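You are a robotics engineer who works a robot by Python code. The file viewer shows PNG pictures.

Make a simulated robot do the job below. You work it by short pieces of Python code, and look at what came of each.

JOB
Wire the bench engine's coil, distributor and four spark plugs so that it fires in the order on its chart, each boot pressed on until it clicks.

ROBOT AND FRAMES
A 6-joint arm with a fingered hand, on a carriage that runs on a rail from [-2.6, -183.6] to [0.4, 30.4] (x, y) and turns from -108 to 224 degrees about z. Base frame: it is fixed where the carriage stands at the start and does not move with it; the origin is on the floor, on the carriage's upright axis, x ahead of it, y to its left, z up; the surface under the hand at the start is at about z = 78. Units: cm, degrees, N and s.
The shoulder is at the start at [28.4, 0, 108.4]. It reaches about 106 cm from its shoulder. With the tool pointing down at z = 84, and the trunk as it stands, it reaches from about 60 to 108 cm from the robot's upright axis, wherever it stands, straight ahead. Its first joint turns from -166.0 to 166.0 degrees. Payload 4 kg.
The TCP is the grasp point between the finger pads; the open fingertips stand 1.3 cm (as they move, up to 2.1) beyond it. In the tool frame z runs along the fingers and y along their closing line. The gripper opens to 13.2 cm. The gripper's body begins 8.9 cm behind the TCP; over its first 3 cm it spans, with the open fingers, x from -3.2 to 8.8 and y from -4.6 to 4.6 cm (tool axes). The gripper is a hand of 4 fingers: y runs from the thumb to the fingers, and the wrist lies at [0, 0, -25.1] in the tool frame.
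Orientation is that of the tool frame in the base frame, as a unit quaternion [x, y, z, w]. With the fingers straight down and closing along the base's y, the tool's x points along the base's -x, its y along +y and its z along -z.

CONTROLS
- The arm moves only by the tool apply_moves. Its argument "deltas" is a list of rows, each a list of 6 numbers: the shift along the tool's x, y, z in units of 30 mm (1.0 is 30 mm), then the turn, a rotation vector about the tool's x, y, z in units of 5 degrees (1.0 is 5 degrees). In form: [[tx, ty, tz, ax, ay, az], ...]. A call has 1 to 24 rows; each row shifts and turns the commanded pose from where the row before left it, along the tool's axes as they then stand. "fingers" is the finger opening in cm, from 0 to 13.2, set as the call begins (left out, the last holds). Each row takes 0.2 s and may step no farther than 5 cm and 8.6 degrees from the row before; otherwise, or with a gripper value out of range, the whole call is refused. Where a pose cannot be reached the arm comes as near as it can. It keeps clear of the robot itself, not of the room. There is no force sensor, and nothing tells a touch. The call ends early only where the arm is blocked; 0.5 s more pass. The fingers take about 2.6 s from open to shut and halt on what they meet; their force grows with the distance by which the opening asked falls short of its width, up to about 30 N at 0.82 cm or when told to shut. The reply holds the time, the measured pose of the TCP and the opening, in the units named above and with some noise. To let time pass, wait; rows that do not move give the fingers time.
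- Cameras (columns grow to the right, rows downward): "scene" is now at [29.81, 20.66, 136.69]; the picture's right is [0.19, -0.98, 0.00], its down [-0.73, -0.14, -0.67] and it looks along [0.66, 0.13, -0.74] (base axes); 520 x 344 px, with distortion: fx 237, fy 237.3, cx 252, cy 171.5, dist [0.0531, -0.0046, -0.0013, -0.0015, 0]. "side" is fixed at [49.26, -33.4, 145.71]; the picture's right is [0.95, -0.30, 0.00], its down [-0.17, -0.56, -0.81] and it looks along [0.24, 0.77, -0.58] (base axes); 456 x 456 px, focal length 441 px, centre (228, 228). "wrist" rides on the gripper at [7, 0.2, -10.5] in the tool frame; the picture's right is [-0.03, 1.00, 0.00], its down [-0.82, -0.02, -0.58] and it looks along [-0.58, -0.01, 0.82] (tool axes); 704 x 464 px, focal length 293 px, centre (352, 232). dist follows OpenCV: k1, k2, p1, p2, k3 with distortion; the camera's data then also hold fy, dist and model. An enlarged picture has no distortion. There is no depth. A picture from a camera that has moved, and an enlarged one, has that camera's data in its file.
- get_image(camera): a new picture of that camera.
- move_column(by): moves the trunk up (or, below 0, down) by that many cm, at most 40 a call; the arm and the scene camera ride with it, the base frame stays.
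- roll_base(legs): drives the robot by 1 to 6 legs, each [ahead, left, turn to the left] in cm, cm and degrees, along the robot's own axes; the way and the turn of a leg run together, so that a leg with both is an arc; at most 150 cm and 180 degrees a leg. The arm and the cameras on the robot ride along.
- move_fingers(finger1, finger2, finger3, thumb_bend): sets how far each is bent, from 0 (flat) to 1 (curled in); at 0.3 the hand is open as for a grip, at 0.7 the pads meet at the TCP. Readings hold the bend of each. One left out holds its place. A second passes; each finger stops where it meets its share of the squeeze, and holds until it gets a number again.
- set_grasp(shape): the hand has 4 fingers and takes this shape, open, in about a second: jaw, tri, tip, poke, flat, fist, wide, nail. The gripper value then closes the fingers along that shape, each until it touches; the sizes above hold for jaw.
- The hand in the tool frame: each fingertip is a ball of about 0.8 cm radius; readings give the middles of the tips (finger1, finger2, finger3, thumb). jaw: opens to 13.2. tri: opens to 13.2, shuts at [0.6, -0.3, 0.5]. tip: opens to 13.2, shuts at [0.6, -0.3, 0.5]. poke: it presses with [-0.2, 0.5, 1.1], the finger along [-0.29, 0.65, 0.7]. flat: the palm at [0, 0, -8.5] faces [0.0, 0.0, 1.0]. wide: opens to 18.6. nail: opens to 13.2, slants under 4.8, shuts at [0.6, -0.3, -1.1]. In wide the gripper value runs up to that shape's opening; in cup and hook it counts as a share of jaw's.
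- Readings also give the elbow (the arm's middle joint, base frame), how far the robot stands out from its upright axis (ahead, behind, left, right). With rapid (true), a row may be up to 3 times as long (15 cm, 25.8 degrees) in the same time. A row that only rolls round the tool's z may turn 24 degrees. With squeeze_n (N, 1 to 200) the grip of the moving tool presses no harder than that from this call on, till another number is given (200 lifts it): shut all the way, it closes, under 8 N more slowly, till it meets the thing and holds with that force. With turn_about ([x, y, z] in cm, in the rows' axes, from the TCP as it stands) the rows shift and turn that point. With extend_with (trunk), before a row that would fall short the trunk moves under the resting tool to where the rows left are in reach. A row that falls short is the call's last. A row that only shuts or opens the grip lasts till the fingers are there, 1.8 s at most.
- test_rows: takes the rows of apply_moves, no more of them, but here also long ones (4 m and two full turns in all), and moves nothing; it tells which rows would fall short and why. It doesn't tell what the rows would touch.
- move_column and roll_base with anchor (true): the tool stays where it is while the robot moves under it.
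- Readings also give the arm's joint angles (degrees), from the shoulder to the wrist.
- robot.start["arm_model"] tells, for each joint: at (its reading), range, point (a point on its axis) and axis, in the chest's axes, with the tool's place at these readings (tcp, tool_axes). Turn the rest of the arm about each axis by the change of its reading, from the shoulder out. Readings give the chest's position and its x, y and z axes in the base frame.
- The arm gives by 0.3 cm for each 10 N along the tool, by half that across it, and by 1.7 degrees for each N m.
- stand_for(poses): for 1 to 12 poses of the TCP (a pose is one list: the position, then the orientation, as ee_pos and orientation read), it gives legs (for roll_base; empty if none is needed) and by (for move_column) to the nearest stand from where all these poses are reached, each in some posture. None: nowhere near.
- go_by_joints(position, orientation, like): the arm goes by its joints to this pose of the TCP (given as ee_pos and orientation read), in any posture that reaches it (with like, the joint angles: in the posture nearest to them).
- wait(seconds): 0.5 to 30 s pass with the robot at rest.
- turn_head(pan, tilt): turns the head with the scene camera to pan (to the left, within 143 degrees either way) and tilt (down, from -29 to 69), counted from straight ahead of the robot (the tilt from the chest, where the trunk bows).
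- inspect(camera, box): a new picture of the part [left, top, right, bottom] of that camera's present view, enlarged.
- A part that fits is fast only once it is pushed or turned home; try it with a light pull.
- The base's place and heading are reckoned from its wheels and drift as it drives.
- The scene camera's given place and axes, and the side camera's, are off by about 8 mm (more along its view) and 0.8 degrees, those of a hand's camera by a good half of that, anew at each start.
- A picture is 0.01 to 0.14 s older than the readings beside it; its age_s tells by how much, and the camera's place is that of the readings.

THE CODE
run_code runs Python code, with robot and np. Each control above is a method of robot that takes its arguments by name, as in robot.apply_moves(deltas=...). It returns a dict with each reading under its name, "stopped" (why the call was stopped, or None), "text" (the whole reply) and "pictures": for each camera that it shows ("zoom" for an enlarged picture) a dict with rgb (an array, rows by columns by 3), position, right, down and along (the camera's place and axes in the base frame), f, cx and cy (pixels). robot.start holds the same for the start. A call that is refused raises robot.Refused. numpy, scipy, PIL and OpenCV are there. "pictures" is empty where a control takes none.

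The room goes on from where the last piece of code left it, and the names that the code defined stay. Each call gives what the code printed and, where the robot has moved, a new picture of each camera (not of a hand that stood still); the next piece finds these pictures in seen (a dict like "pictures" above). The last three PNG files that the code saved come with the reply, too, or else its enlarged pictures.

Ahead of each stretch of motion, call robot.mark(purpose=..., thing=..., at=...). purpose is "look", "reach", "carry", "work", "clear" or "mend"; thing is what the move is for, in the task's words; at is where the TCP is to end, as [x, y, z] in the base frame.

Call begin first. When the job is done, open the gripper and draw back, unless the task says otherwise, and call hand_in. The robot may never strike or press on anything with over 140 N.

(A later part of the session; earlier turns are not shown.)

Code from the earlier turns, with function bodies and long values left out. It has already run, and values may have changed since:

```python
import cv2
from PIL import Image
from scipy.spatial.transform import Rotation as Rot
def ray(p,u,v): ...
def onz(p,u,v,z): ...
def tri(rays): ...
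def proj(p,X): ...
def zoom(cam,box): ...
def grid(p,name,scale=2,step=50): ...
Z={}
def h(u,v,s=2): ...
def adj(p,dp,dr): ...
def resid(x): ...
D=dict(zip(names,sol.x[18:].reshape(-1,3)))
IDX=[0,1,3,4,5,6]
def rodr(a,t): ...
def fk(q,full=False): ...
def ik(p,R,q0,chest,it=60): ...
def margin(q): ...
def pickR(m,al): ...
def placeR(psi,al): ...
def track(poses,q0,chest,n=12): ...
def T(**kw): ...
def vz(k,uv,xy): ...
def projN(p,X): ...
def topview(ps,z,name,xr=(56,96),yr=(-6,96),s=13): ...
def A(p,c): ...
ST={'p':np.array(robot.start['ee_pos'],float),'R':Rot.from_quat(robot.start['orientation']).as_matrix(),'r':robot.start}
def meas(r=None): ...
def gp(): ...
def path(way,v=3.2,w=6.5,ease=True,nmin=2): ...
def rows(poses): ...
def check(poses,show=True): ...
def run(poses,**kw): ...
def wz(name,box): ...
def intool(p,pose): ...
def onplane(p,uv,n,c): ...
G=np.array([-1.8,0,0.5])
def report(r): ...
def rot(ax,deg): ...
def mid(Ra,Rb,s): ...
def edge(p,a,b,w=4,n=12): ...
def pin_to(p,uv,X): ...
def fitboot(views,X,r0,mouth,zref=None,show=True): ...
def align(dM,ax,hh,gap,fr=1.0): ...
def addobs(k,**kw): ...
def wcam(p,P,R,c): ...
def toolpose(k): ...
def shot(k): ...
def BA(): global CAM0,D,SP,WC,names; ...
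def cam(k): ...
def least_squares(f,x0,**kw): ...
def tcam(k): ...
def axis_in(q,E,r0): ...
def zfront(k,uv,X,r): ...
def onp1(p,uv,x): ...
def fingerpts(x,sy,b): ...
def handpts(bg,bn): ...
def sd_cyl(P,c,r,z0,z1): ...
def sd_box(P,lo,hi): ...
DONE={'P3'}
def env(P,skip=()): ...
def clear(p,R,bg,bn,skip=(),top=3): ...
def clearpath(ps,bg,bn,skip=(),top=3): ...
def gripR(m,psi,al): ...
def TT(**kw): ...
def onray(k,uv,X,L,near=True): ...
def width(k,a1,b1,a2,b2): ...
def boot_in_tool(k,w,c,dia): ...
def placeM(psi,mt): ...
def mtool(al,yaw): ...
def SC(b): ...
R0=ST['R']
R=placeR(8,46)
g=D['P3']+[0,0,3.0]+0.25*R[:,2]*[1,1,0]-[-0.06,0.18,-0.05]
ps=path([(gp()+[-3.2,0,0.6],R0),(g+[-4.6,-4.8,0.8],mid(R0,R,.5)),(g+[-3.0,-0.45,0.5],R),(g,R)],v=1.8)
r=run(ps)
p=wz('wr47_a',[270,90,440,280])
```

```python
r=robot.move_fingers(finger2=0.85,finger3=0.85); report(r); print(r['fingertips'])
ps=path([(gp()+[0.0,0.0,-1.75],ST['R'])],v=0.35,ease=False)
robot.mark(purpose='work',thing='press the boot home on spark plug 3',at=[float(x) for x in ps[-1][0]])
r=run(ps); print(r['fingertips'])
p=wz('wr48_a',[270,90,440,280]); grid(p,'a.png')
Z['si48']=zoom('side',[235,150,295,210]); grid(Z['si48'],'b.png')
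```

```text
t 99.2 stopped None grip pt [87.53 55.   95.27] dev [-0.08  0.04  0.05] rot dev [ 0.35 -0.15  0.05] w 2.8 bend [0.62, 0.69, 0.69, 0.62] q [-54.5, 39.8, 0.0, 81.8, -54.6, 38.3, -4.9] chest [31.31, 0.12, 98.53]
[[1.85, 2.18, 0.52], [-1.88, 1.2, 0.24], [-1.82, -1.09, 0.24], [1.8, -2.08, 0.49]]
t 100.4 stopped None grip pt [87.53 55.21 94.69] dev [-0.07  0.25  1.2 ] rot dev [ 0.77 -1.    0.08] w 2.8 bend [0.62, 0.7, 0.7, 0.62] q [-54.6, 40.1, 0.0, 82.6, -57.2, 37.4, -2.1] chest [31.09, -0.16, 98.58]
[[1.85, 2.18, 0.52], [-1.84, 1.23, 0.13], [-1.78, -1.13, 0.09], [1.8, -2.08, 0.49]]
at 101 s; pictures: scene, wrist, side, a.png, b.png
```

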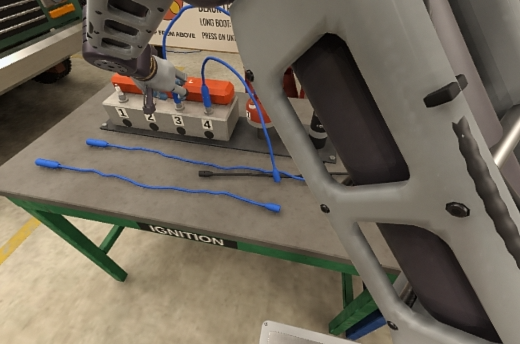

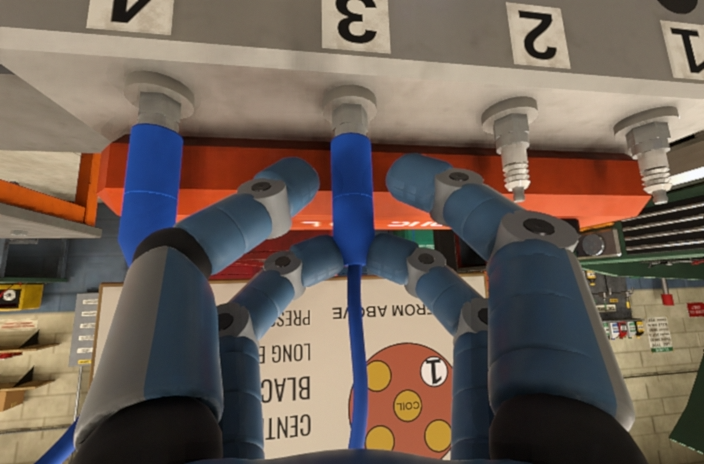

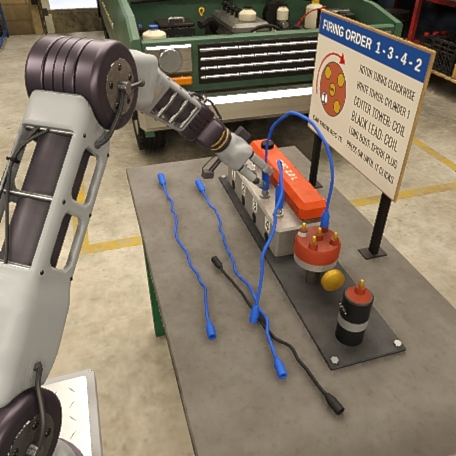

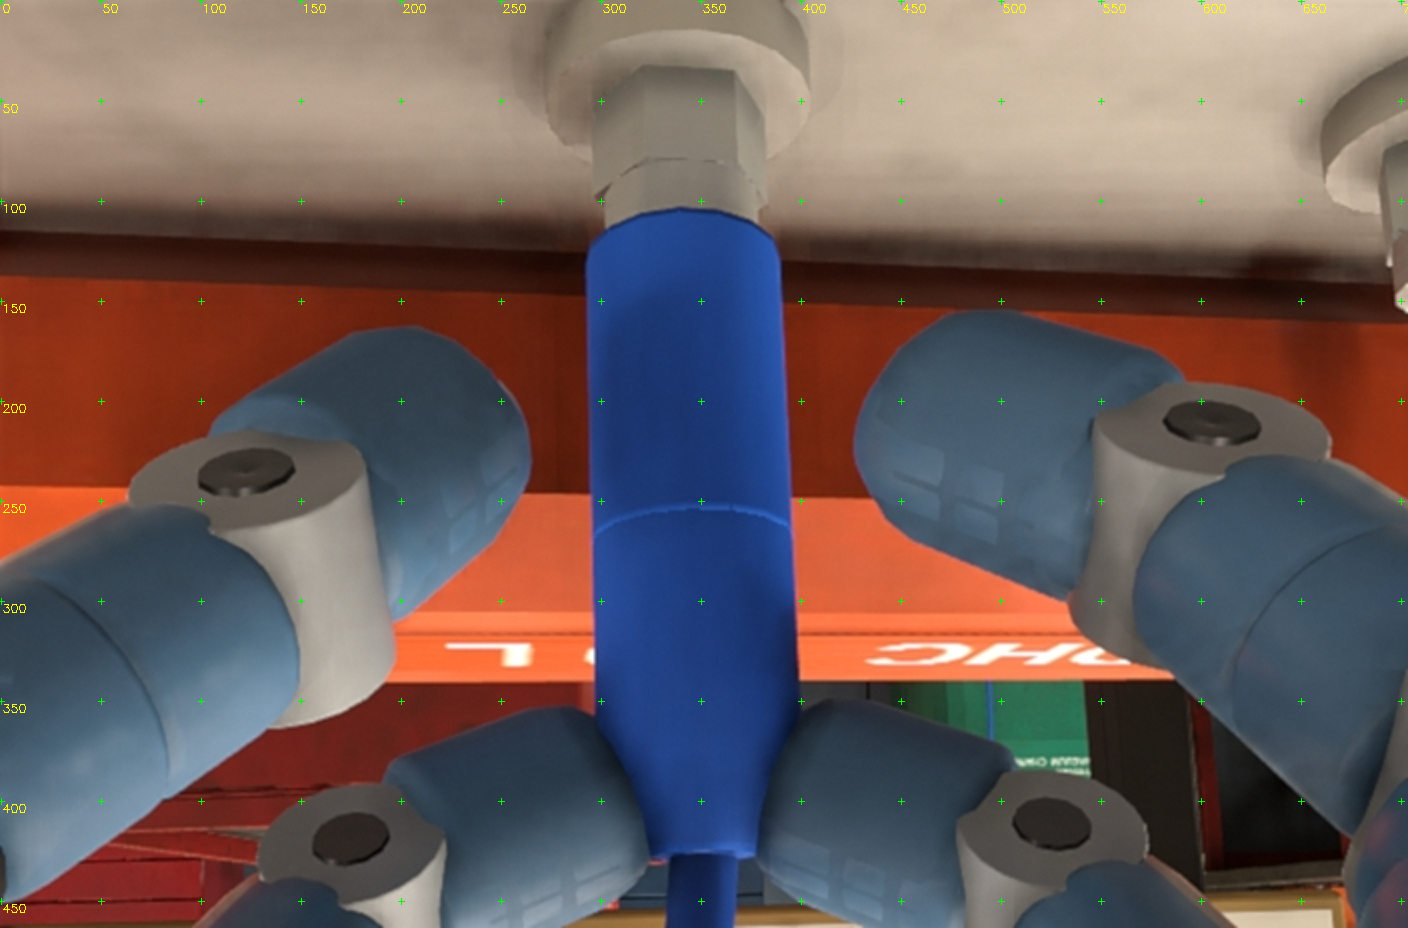

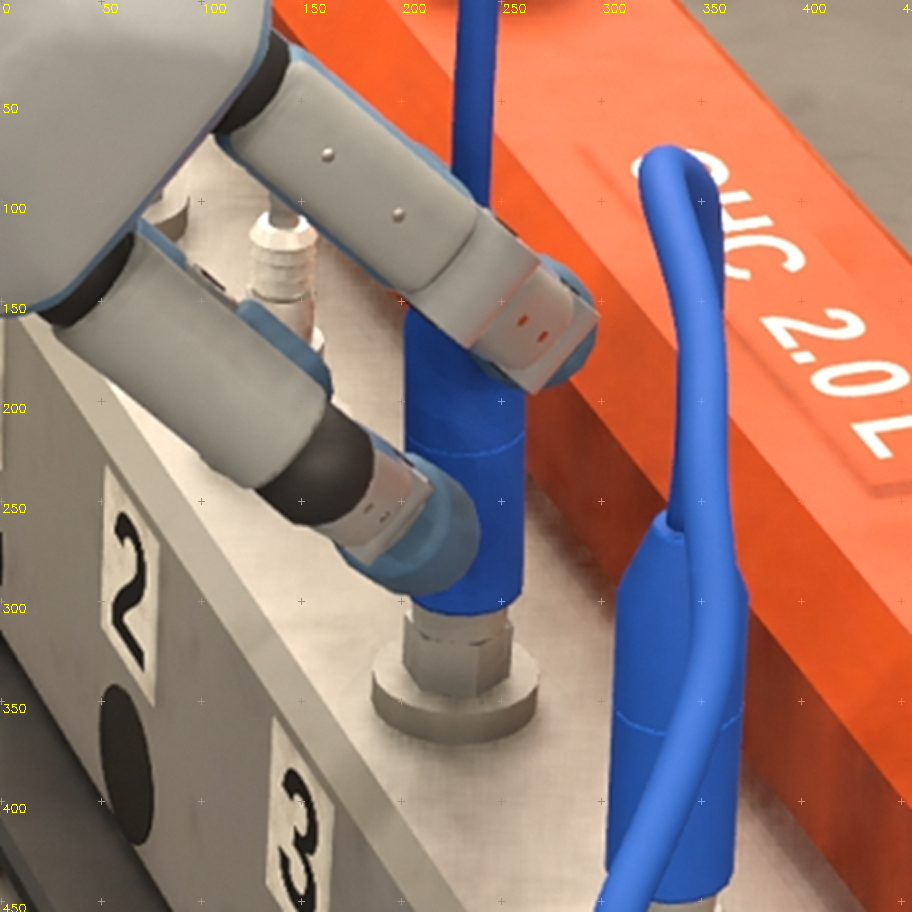

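```python
ps=path([(gp()+[0.0,0,1.85],ST['R'])],v=0.45,ease=False)
robot.mark(purpose='work',thing='light pull on the boot of spark plug 3',at=[float(x) for x in ps[-1][0]])
r=run(ps); print(r['fingertips'])
p=wz('wr49_a',[270,90,440,280]); grid(p,'a.png')
N=TT(si46=(393,556),sc46=(431,239)); Mo=TT(si46=(331,850),sc46=(478,443)); m=(Mo-N)/np.linalg.norm(Mo-N); print(m,np.linalg.norm(Mo-N))
chest=np.array(ST['r']['chest position']); qn=np.array(ST['r']['joint angles'])[IDX]
for psi in (15,30,45,60):
    R=gripR(m,psi,52); p=Mo-3.1*m-R@G
    tr=track([(ST['p'],ST['R']),(p+[0,0,12],R),(p,R)],qn,chest)
    print(psi,R[:,2],clear(p,R,.61,.61),clear(p,R,.68,.3,top=1),tr[-1].round(0),np.abs(tr[:,4]).min().round(0))
```

```text
t 101.8 stopped None grip pt [87.59 55.34 95.18] dev [-0.02  0.38 -0.14] rot dev [ 0.18 -0.17 -0.14] w 2.8 bend [0.62, 0.7, 0.69, 0.62] q [-54.6, 40.0, 0.0, 81.5, -54.4, 38.5, -5.0] chest [31.19, -0.04, 98.68]
[[1.85, 2.18, 0.52], [-1.79, 1.17, 0.09], [-1.76, -1.02, 0.21], [1.8, -2.08, 0.49]]
[73.83 24.66 81.67] [0.02, 0.02]
[72.82 23.6  78.41] [0.02, 0.02]
[-0.28 -0.3  -0.91] 3.576741983523843
15 [ 0.34 -0.11 -0.93] [(0.83, 'free', 'table'), (1.87, 'grip', 'table'), (7.79, 'grip', 'plate')] [(-0.27, 'free', 'table')] [-40.  24. 128. -49.  24. -25.   0.] 24.0
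30 [ 0.28  0.04 -0.96] [(1.18, 'free', 'table'), (2.09, 'grip', 'table'), (7.24, 'grip', 'plate')] [(0.58, 'free', 'table')] [-34.  22. 130. -28.  15. -63.   0.] 15.0
45 [ 0.18  0.16 -0.97] [(1.47, 'free', 'table'), (2.33, 'grip', 'table'), (6.64, 'grip', 'plate')] [(1.4, 'free', 'table')] [ -28.   22.  129.   13.   16. -120.    0.] 16.0
60 [ 0.05  0.26 -0.96] [(1.25, 'free', 'table'), (2.14, 'grip', 'table'), (5.81, 'grip', 'plate')] [(0.76, 'free', 'table')] [ -22.   24.  125.   31.   25. -154.    0.] 22.0
at 102 s; pictures: scene, wrist, side, a.png
```

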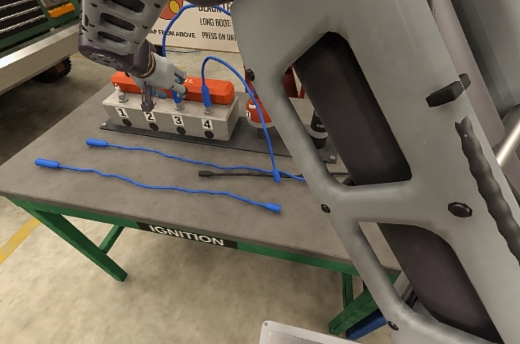

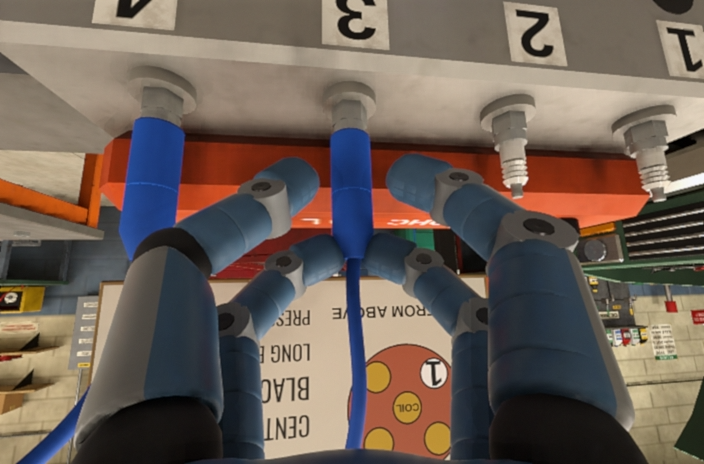

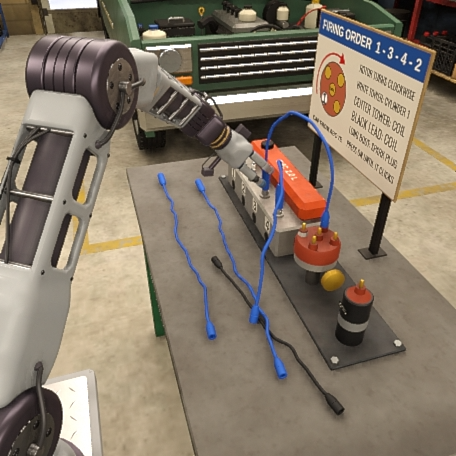

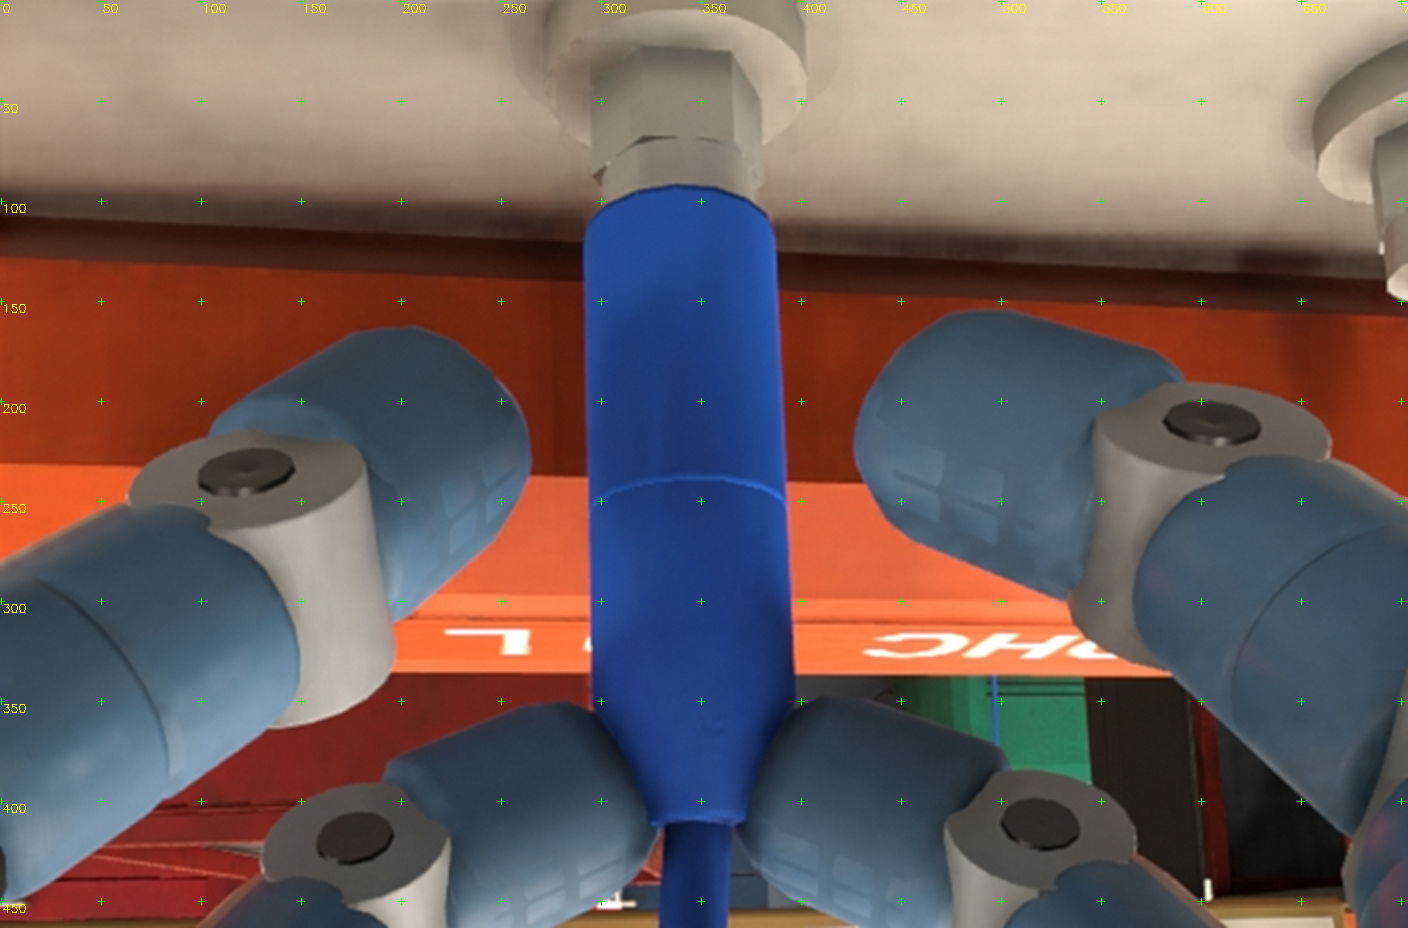

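```python
Rg=gripR(m,20,56); gB=Mo-3.1*m
q1,e=ik(gB-Rg@G,Rg,[-40,24,128,-49,24,-25],chest); print(q1.round(0),clear(gB-Rg@G,Rg,.61,.61))
for psi in (30,35,40,45):
    R=placeR(psi,56); p=D['T4']+[0,0,1.5]-R@G
    tr=track([(gB-Rg@G,Rg),(gB-Rg@G+[0,0,15],mid(Rg,R,.5)),(p+[0,0,4],R),(p,R)],q1,chest)
    print(psi,clear(p,R,.69,.3,['T4']),clear(p,R,.69,.39,['T4'],1),tr[-1].round(0),np.abs(tr[:,4]).min().round(0))
robot.mark(purpose='clear',thing='boot on spark plug 3',at=[80.,54.,97.])
r=robot.move_fingers(finger2=0.61,finger3=0.61); report(r)
R0=ST['R']
ps=path([(gp()+[-4.5,-0.6,1.2],R0),([73,44,96],mid(R0,Rg,.4)),([70.5,28,91],mid(R0,Rg,.9)),(gB-3.5*Rg[:,2]+0.5*Rg[:,0],Rg)])
check(ps); print(clearpath(ps,.61,.61,['P3']))
robot.mark(purpose='reach',thing='short boot of lead 4',at=[float(x) for x in ps[-1][0]])
r=run(ps,fingers=3.0)
p=wz('wr50_a',[250,130,460,310]); grid(p,'a.png')
```

```text
[-37.  23. 126. -33.  25. -46.] [(1.19, 'free', 'table'), (1.94, 'grip', 'table'), (7.6, 'grip', 'plate')]
30 [(0.25, 'free', 'T1'), (1.19, 'free', 'cap'), (1.44, 'grip', 'TC')] [(0.08, 'free', 'T1')] [ -24.   22.  108.   13.   16. -108.    0.] 16.0
35 [(0.54, 'free', 'T1'), (1.19, 'free', 'cap'), (1.44, 'grip', 'TC')] [(0.43, 'free', 'T1')] [ -22.   23.  107.   24.   18. -124.    0.] 18.0
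40 [(0.97, 'free', 'T1'), (1.19, 'free', 'cap'), (1.46, 'grip', 'TC')] [(0.9, 'free', 'T1')] [ -21.   23.  107.   32.   21. -137.    0.] 21.0
45 [(1.19, 'free', 'cap'), (1.47, 'free', 'T1'), (1.49, 'grip', 'TC')] [(0.9, 'free', 'T2')] [ -19.   24.  106.   37.   24. -147.    0.] 24.0
t 102.9 stopped None grip pt [87.43 55.31 95.31] dev [-0.18  0.35 -0.01] rot dev [ 0.28 -0.16 -0.09] w 2.8 bend [0.62, 0.61, 0.61, 0.62] q [-54.7, 39.9, 0.0, 81.5, -54.5, 38.5, -5.0] chest [31.17, -0.04, 98.69]
n 16 end q [-39.  19. 127. -29.  28. -50.] err 0.0 max dq 6.0 margin 20.0 min|J5| 28.0
[((3.3, 0), ('grip', 'P4')), ((3.56, 0), ('grip', 'P4c')), ((3.99, 0), ('free', 'P4'))]
t 106.6 stopped None grip pt [72.39 24.73 84.54] dev [0.06 0.11 0.04] rot dev [ 0.26 -0.27 -0.16] w 2.92 bend [0.61, 0.61, 0.61, 0.61] q [-38.8, 18.6, 0.0, 126.9, -29.3, 28.5, -49.0] chest [31.18, -0.04, 98.69]
at 107 s; pictures: scene, wrist, side, a.png
```

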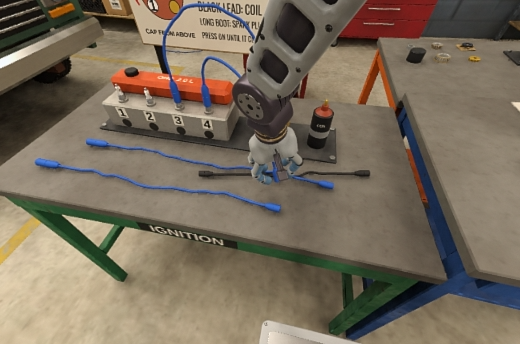

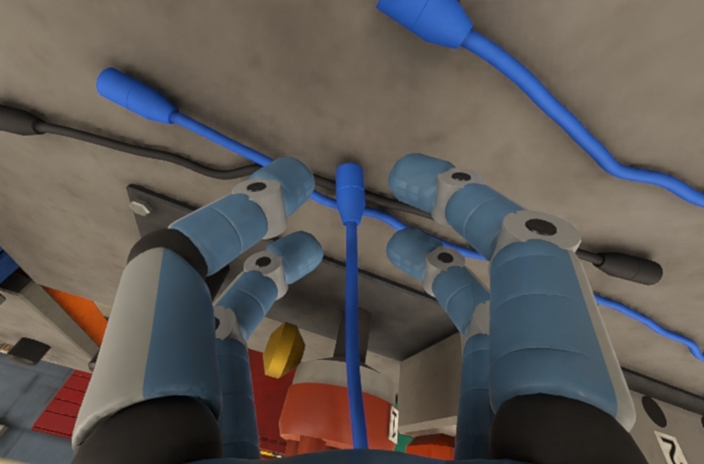

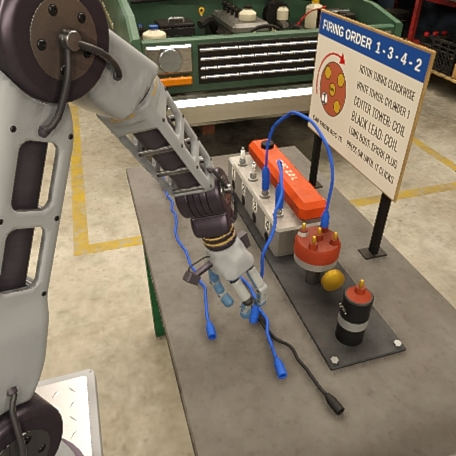

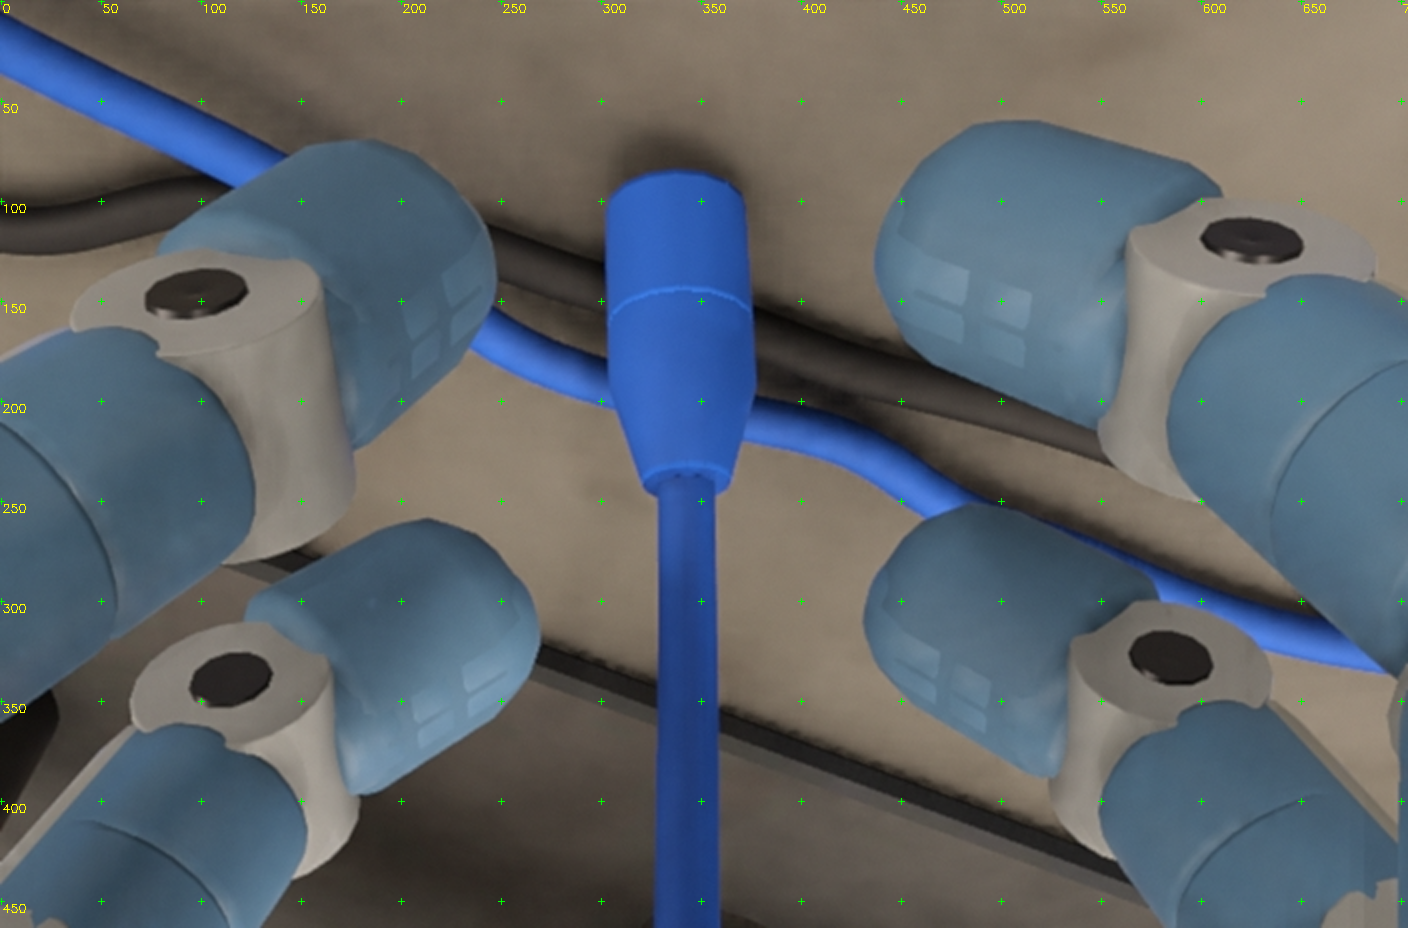

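```python
import inspect as _i
p=wz('wr51_a',[200,100,500,340]); grid(p,'a.png')
s=robot.get_image(camera='side')['pictures']['side']; Image.fromarray(cv2.resize(s['rgb'],None,fx=2,fy=2,interpolation=cv2.INTER_CUBIC)).save('b.png')
s=robot.get_image(camera='scene')['pictures']['scene']; Image.fromarray(cv2.resize(s['rgb'],None,fx=2,fy=2,interpolation=cv2.INTER_CUBIC)).save('c.png')
print(ST['r']['text'])
print(gp(), meas())
```

```text
t: 106.6
ee_pos: [70.65, 24.05, 84.64]
orientation: [-0.197, 0.97, -0.068, 0.124]
width: 2.92
shape: jaw
bend: [0.61, 0.61, 0.61, 0.61]
fingertips: [[1.79, 2.23, 0.52], [-1.73, 2.32, 0.56], [-1.85, -2.24, 0.55], [1.78, -2.34, 0.55]]
joint angles: [-38.8, 18.6, 0.0, 126.9, -29.3, 28.5, -49.0]
elbow: [44.64, 10.89, 137.59]
joints allow a turn about the tool's z of: [220.0, -120.0]
trunk travel left (down, up): [-30.0, 32.8]
robot x, y, heading: [-0.1, 0.13, -0.1]
stands out: [74.7, 30.0, 53.6, 206.8]
chest position: [31.18, -0.04, 98.69]
chest axes: [[1.0, 0.0, 0.0], [0.0, 1.0, 0.0], [0.0, 0.0, 1.0]]
head pan, tilt: [11.2, 47.8]
[72.33 24.63 84.5 ] (array([70.65, 24.05, 84.64]), array([[-0.89, -0.37,  0.27],
       [-0.4 ,  0.91, -0.08],
       [-0.21, -0.18, -0.96]]))
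at 107 s; pictures: a.png, b.png, c.png
```

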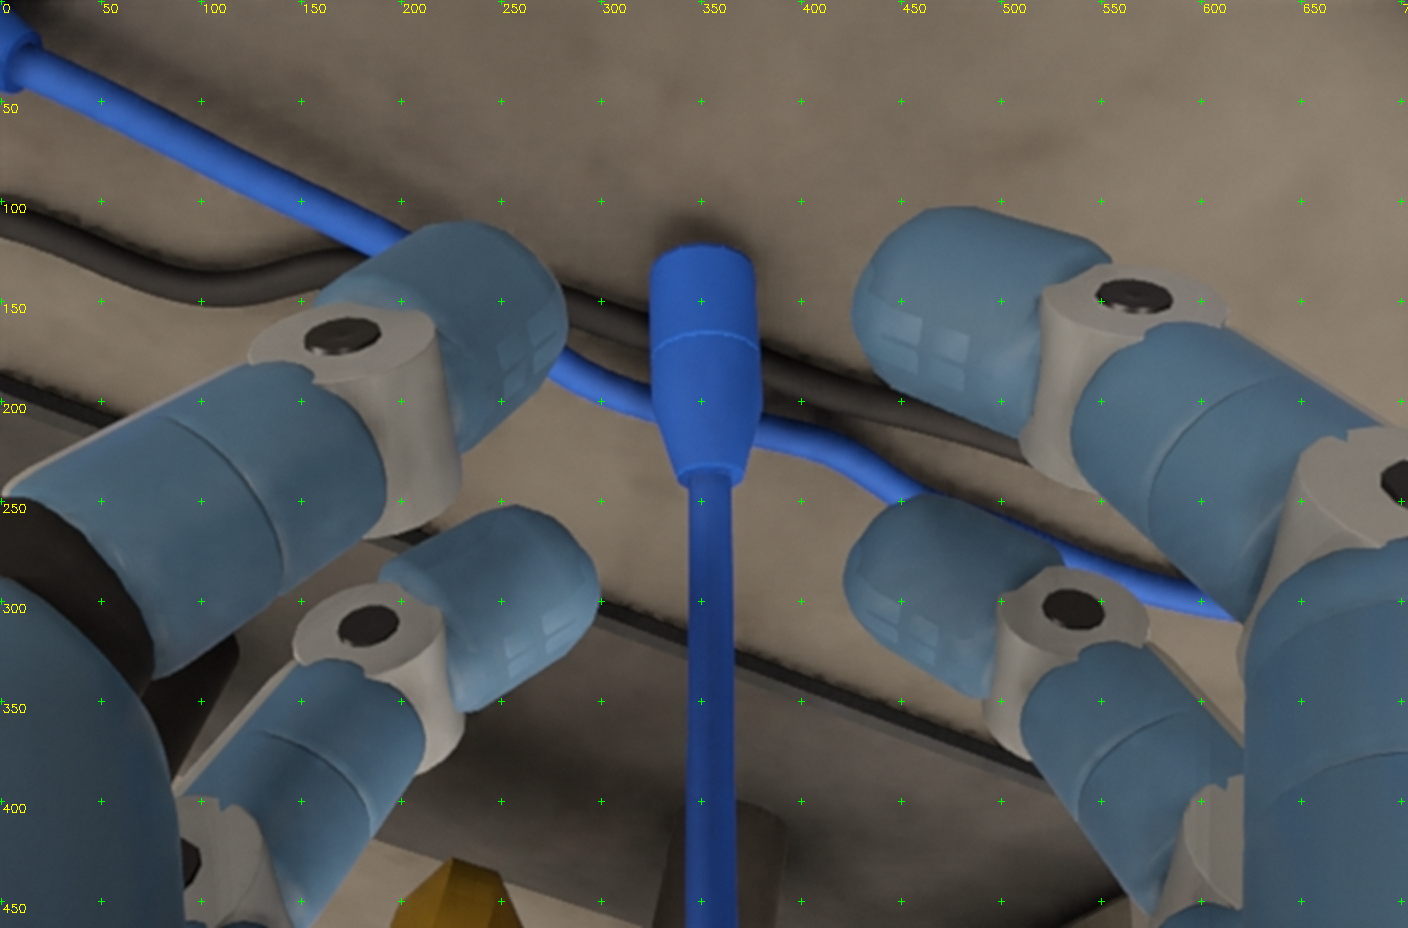

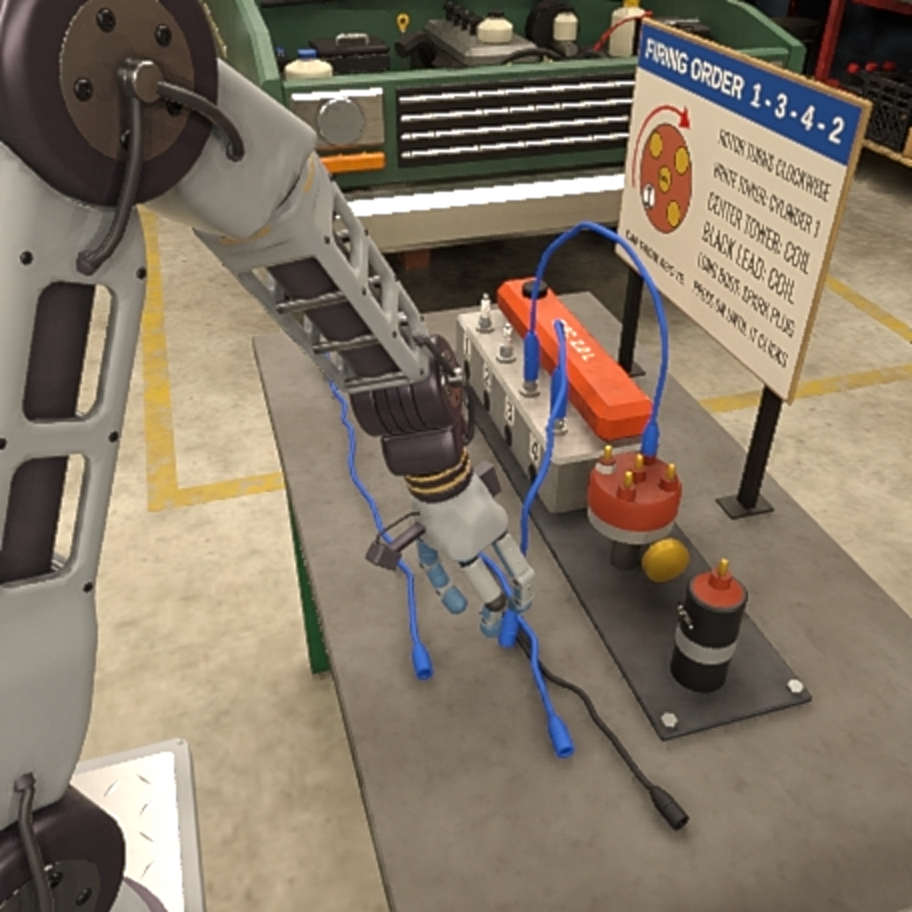

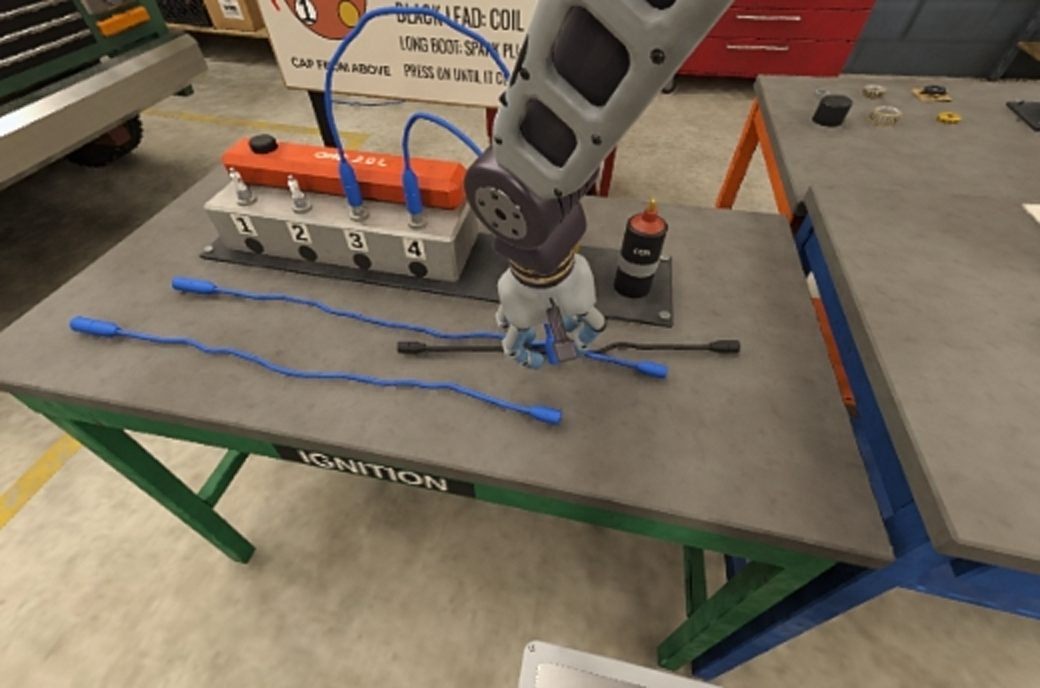

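```python
q=cam('wr51_a')
for nm,X in (('N',N),('Mo',Mo)):
    uv,zc=projN(q,X[None]); print(nm,(uv[0]+.5)*2-.5,zc)
for nm,uv,X in (('N',(711,478),N),('Mo',(702,272),Mo)):
    o,d=ray(q,*h(*uv)); t=(X-o)@d/(d@d); Y=o+d*t; print(nm,Y.round(2),(Y-X).round(2), (Rg.T@(Y-X)).round(2))
dev=np.array([0.06,0.11,0.04])
g=Mo-3.1*m+0.22*Rg[:,2]-dev; print(g, g-gp())
Rp=placeR(45,56)
print('rot',np.degrees((Rot.from_matrix(Rp)*Rot.from_matrix(Rg).inv()).magnitude()))
```

```text
N [716.32 486.65] [16.93]
Mo [711.19 279.31] [18.17]
N [73.78 24.55 81.59] [-0.05 -0.12 -0.08] [ 0.11 -0.08  0.07]
Mo [72.79 23.42 78.37] [-0.03 -0.18 -0.04] [ 0.11 -0.14  0.05]
[73.69 24.39 80.99] [ 1.36 -0.23 -3.51]
rot 34.59606901420378
at 107 s; pictures: none, as the robot has not moved
```

```python
g=Mo-3.05*m+0.22*Rg[:,2]-dev+np.array([-0.03,-0.10,-0.03])
robot.mark(purpose='reach',thing='short boot of lead 4',at=list(g-Rg@G))
ps=path([(g,Rg)],v=1.5); check(ps)
r=run(ps)
r=robot.move_fingers(finger2=0.85,finger3=0.85); report(r)
p=wz('wr52_a',[250,130,460,330]); grid(p,'a.png')
```

```text
n 5 end q [-37.  24. 127. -34.  24. -45.] err 0.0 max dq 1.6 margin 20.0 min|J5| 24.0
t 108.1 stopped None grip pt [73.52 24.55 81.04] dev [-0.13  0.27  0.12] rot dev [ 0.13 -0.18 -0.19] w 2.92 bend [0.61, 0.61, 0.61, 0.61] q [-37.5, 23.3, 0.0, 126.8, -34.2, 24.2, -44.7] chest [31.18, -0.04, 98.69]
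t 109.0 stopped None grip pt [73.52 24.54 81.  ] dev [-0.13  0.26  0.08] rot dev [ 0.13 -0.18 -0.19] w 3.09 bend [0.61, 0.69, 0.7, 0.61] q [-37.5, 23.4, 0.0, 126.8, -34.2, 24.2, -44.7] chest [31.17, -0.04, 98.69]
at 109 s; pictures: scene, wrist, side, a.png
```

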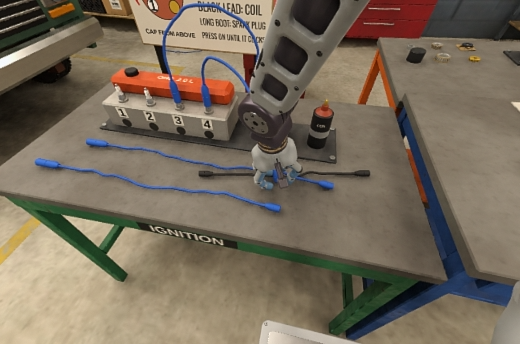

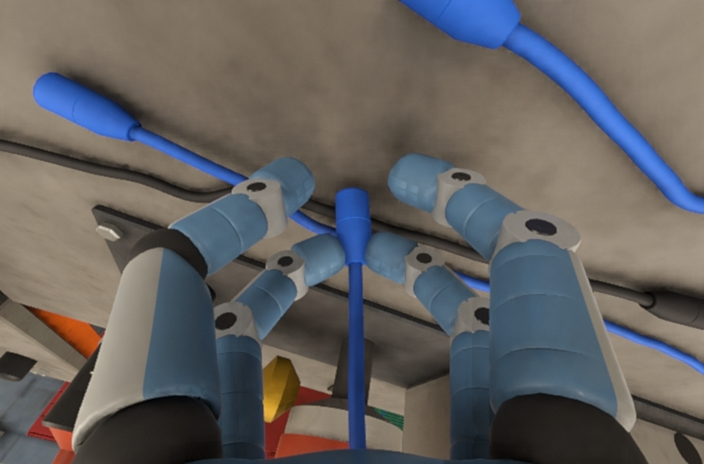

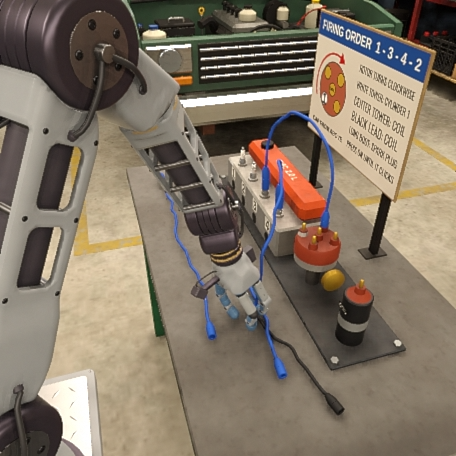

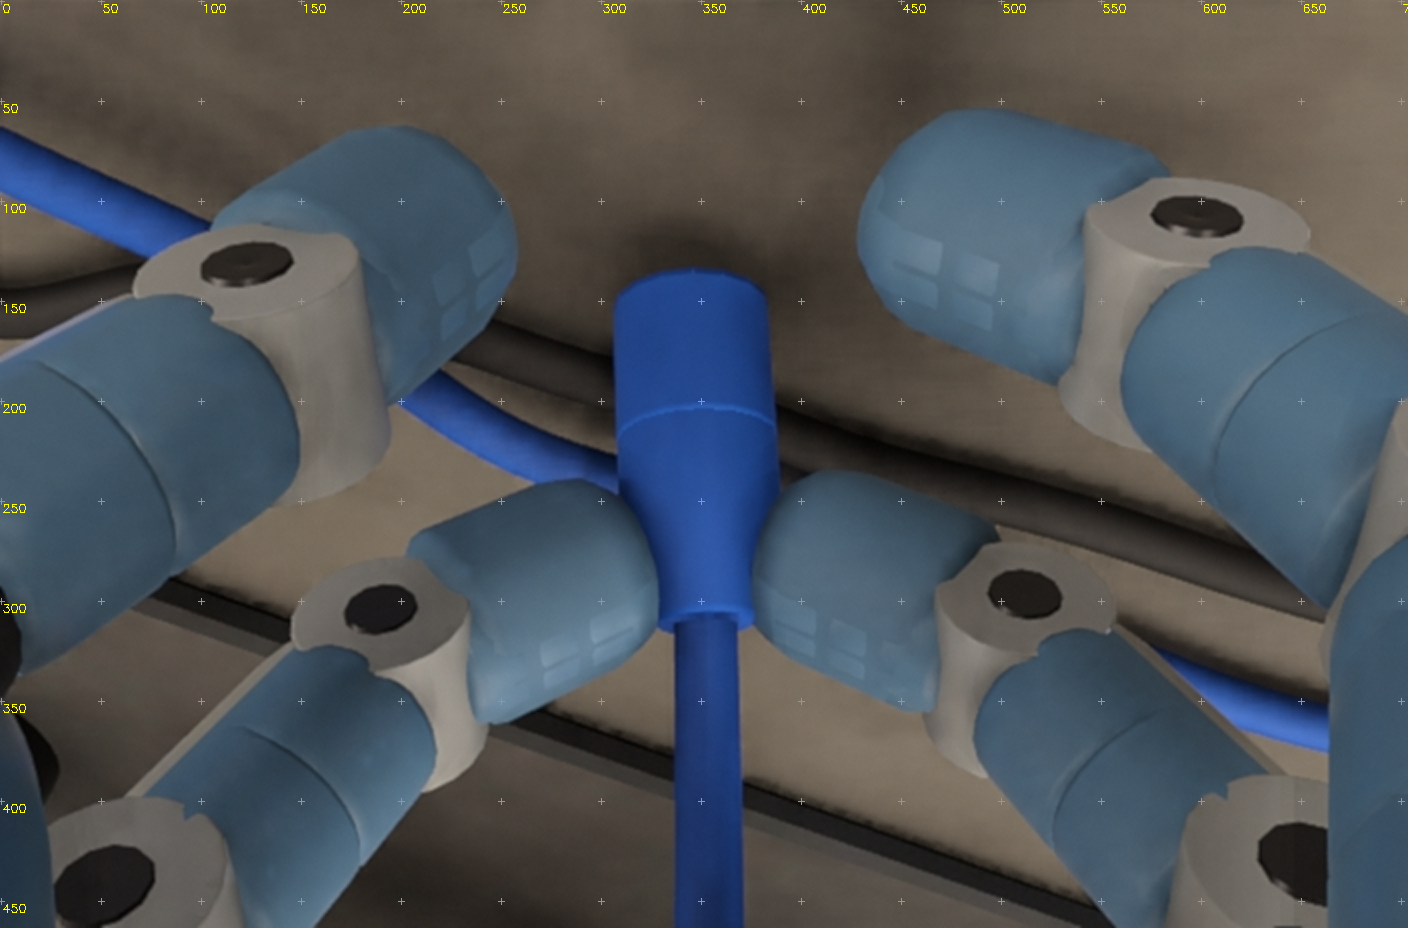

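```python
T=D['T4']; g0=gp()
gh=T+[0,0,1.5+3.1]+0.22*np.array([Rp[0,2],Rp[1,2],0])-np.array([-0.05,0.15,0])
way=[(g0+[0.6,0.4,4],mid(Rg,Rp,0.1)),(np.array([78.5,25.5,94.5]),mid(Rg,Rp,0.55)),(np.array([85.5,26.6,99.3]),mid(Rg,Rp,0.9)),(gh+[-0.8,-0.2,0.8],Rp),(gh,Rp)]
ps=path(way,v=2.4,w=4.5); check(ps); print(clearpath(ps,0.7,0.61))
robot.mark(purpose='carry',thing='short boot of lead 4',at=list(gh-Rp@G))
r=run(ps)
r=robot.move_fingers(finger1=0.3,thumb_bend=0.3); report(r)
p=wz('wr53_a',[250,90,460,290]); grid(p,'a.png')
Z['si53']=zoom('side',[295,195,355,255]); grid(Z['si53'],'b.png')
Z['sc53']=zoom('scene',[228,72,288,112]); grid(Z['sc53'],'c.png')
```

```text
n 15 end q [ -19.   22.  104.   32.   27. -141.] err 0.0 max dq 10.1 margin 20.0 min|J5| 23.0
[((1.66, 0), ('free', 'table')), ((1.85, 14), ('free', 'T2')), ((2.87, 0), ('grip', 'table'))]
t 112.4 stopped None grip pt [91.75 28.48 98.03] dev [-0.19  0.27  0.14] rot dev [ 0.01 -0.2  -0.17] w 3.09 bend [0.61, 0.69, 0.7, 0.61] q [-19.3, 21.4, 0.0, 104.0, 32.4, 26.8, -141.1] chest [31.17, -0.04, 98.69]
t 113.7 stopped None grip pt [91.71 28.49 98.07] dev [-0.23  0.28  0.18] rot dev [ 0.17 -0.29 -0.11] w 11.09 bend [0.37, 0.69, 0.7, 0.36] q [-19.3, 21.3, 0.0, 104.1, 32.5, 26.7, -141.2] chest [31.17, -0.04, 98.69]
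at 114 s; pictures: scene, wrist, side, a.png, b.png, c.png
```

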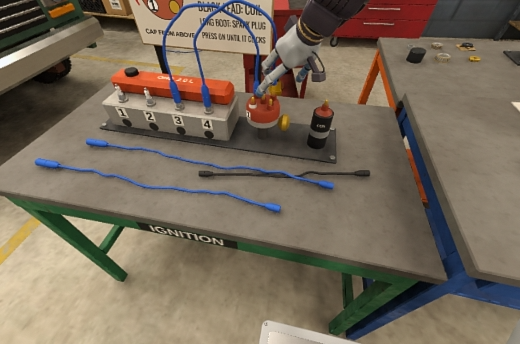

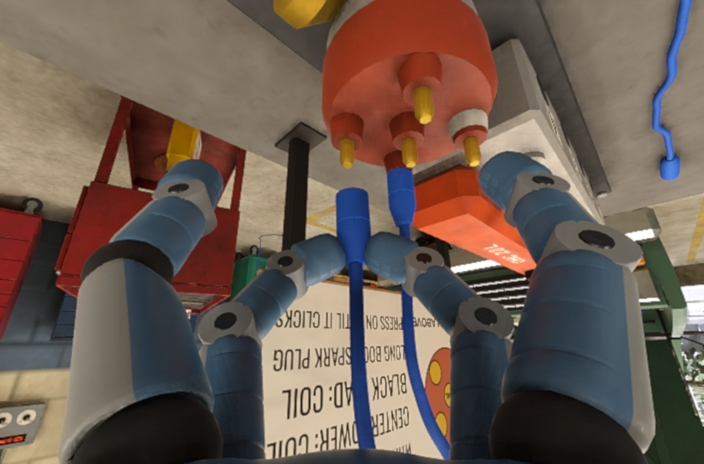

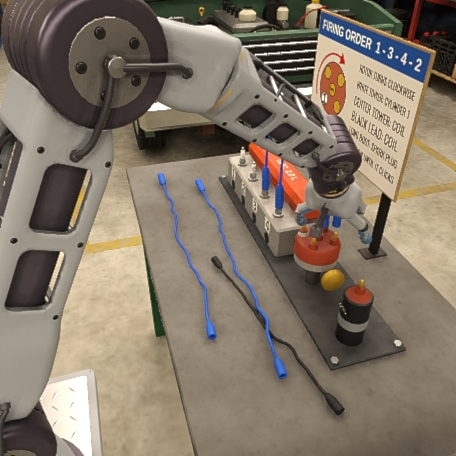

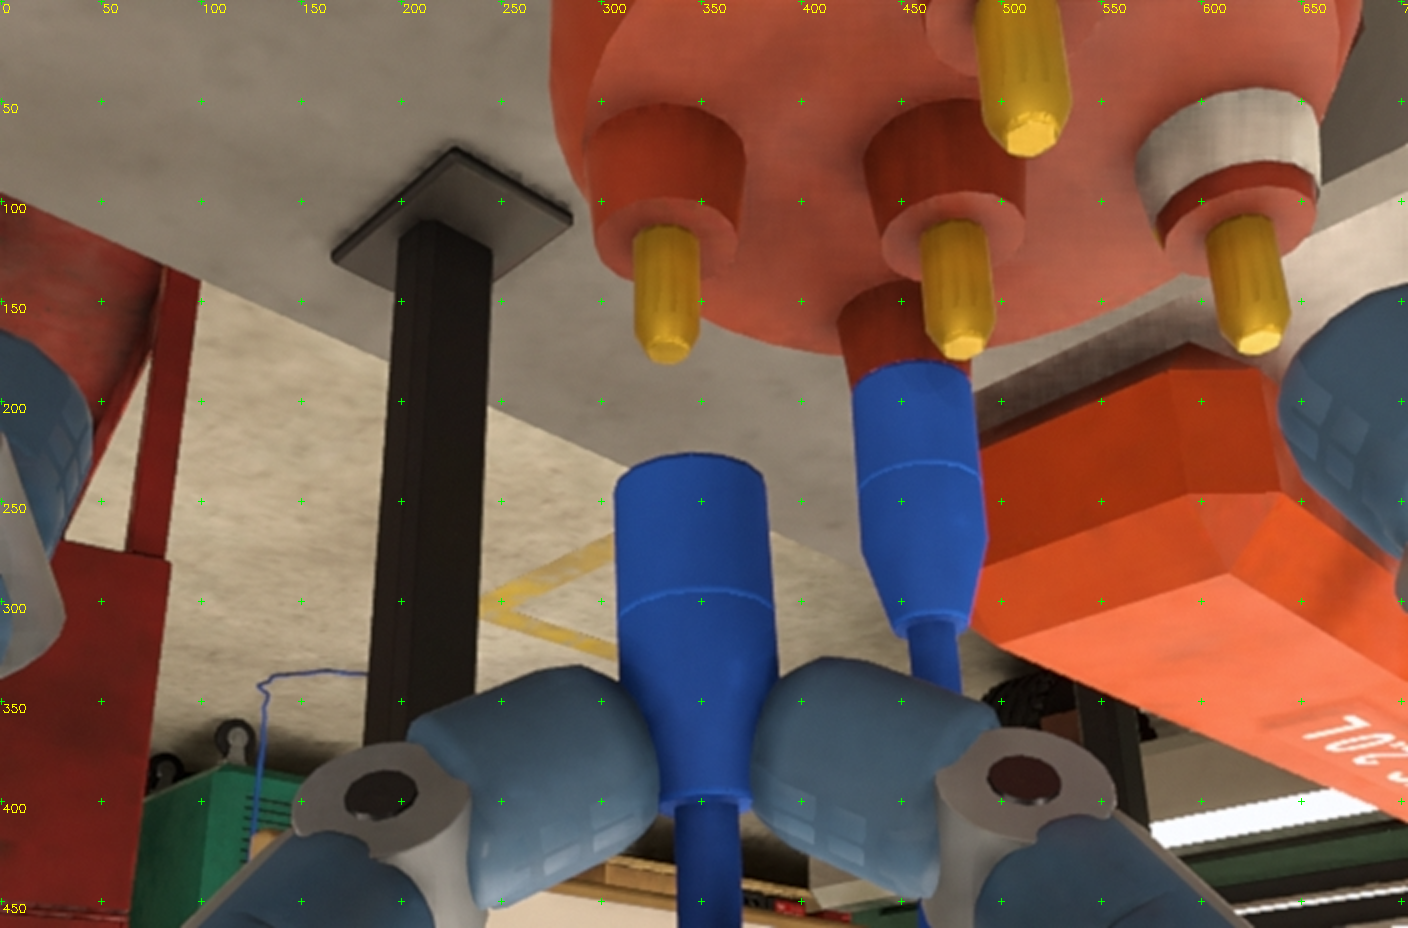

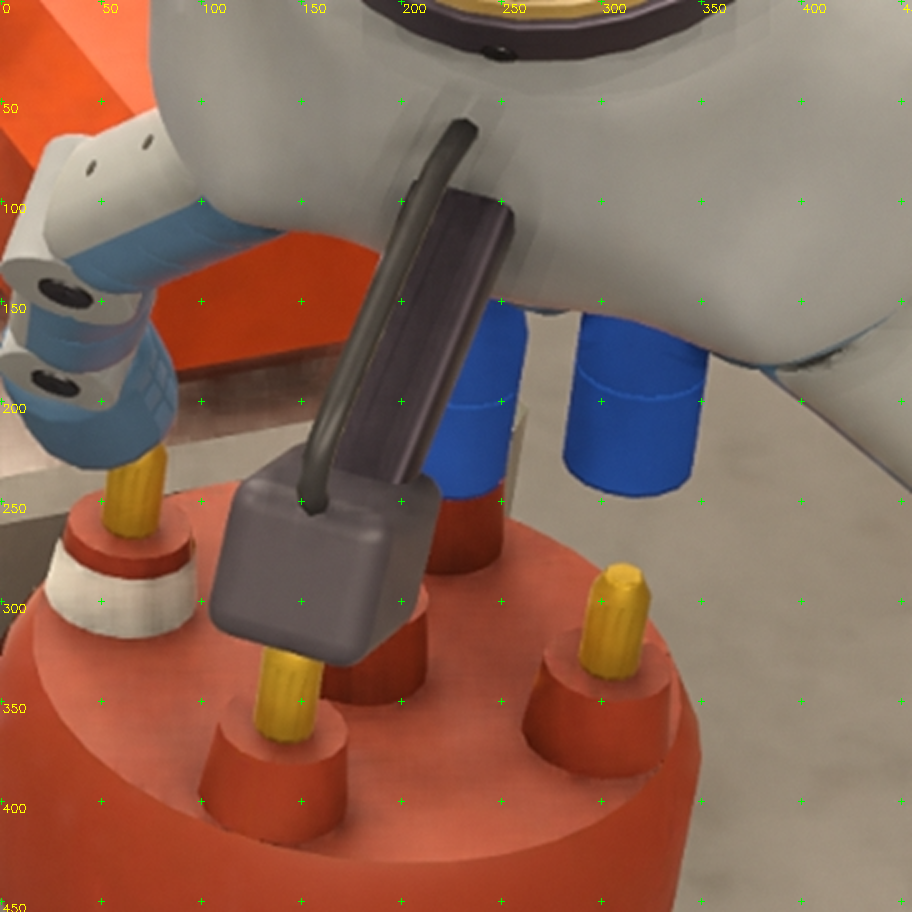

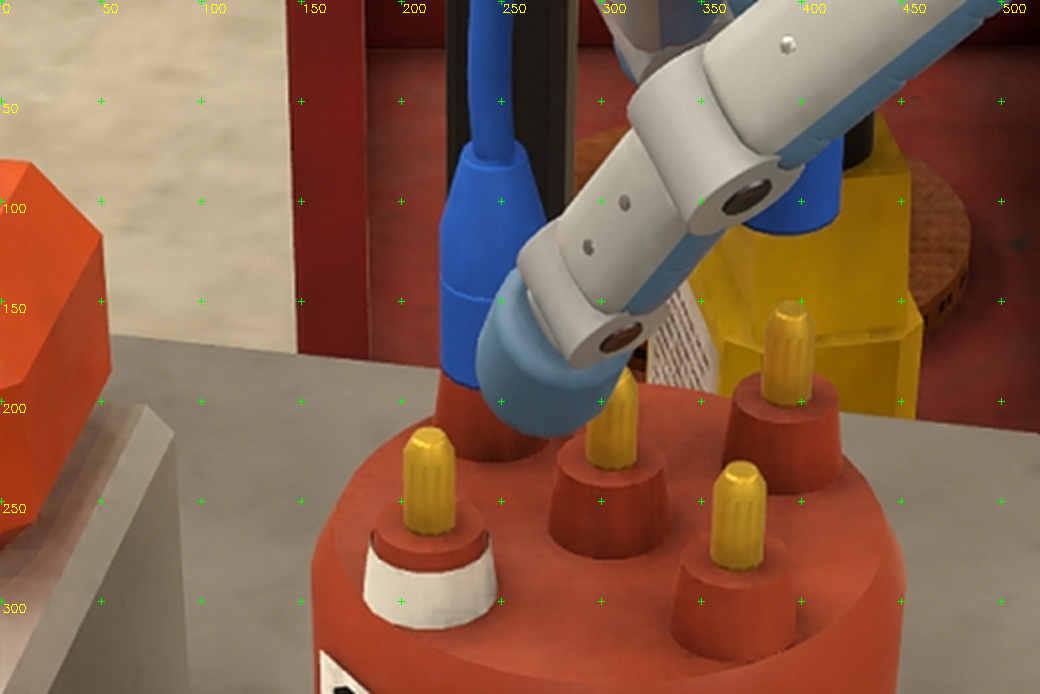

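```python
V=[(cam('wr53_a'),(667,351),[((615,500),(619,660),-1),((767,495),(778,660),1)]),
   (cam('si53'),(623,574),[((578,335),(565,450),-1),((706,365),(694,465),1)]),
   (cam('sc53'),(791,307),[((842,150),(840,205),1)])]
dM,ax=fitboot(V,D['T4'],0.835,(0,(691,490)))
```

```text
cam shift [-0.06  0.06 -0.  ]
cam shift [-0.    0.01  0.  ]
cam shift [ 0.   -0.01  0.  ]
rms 0.006 r 0.835 mouth - pin [-0.14  0.17  1.78] tilt (top toward x,y) deg [-1.2  1.2]
at 114 s; pictures: none, as the robot has not moved
```

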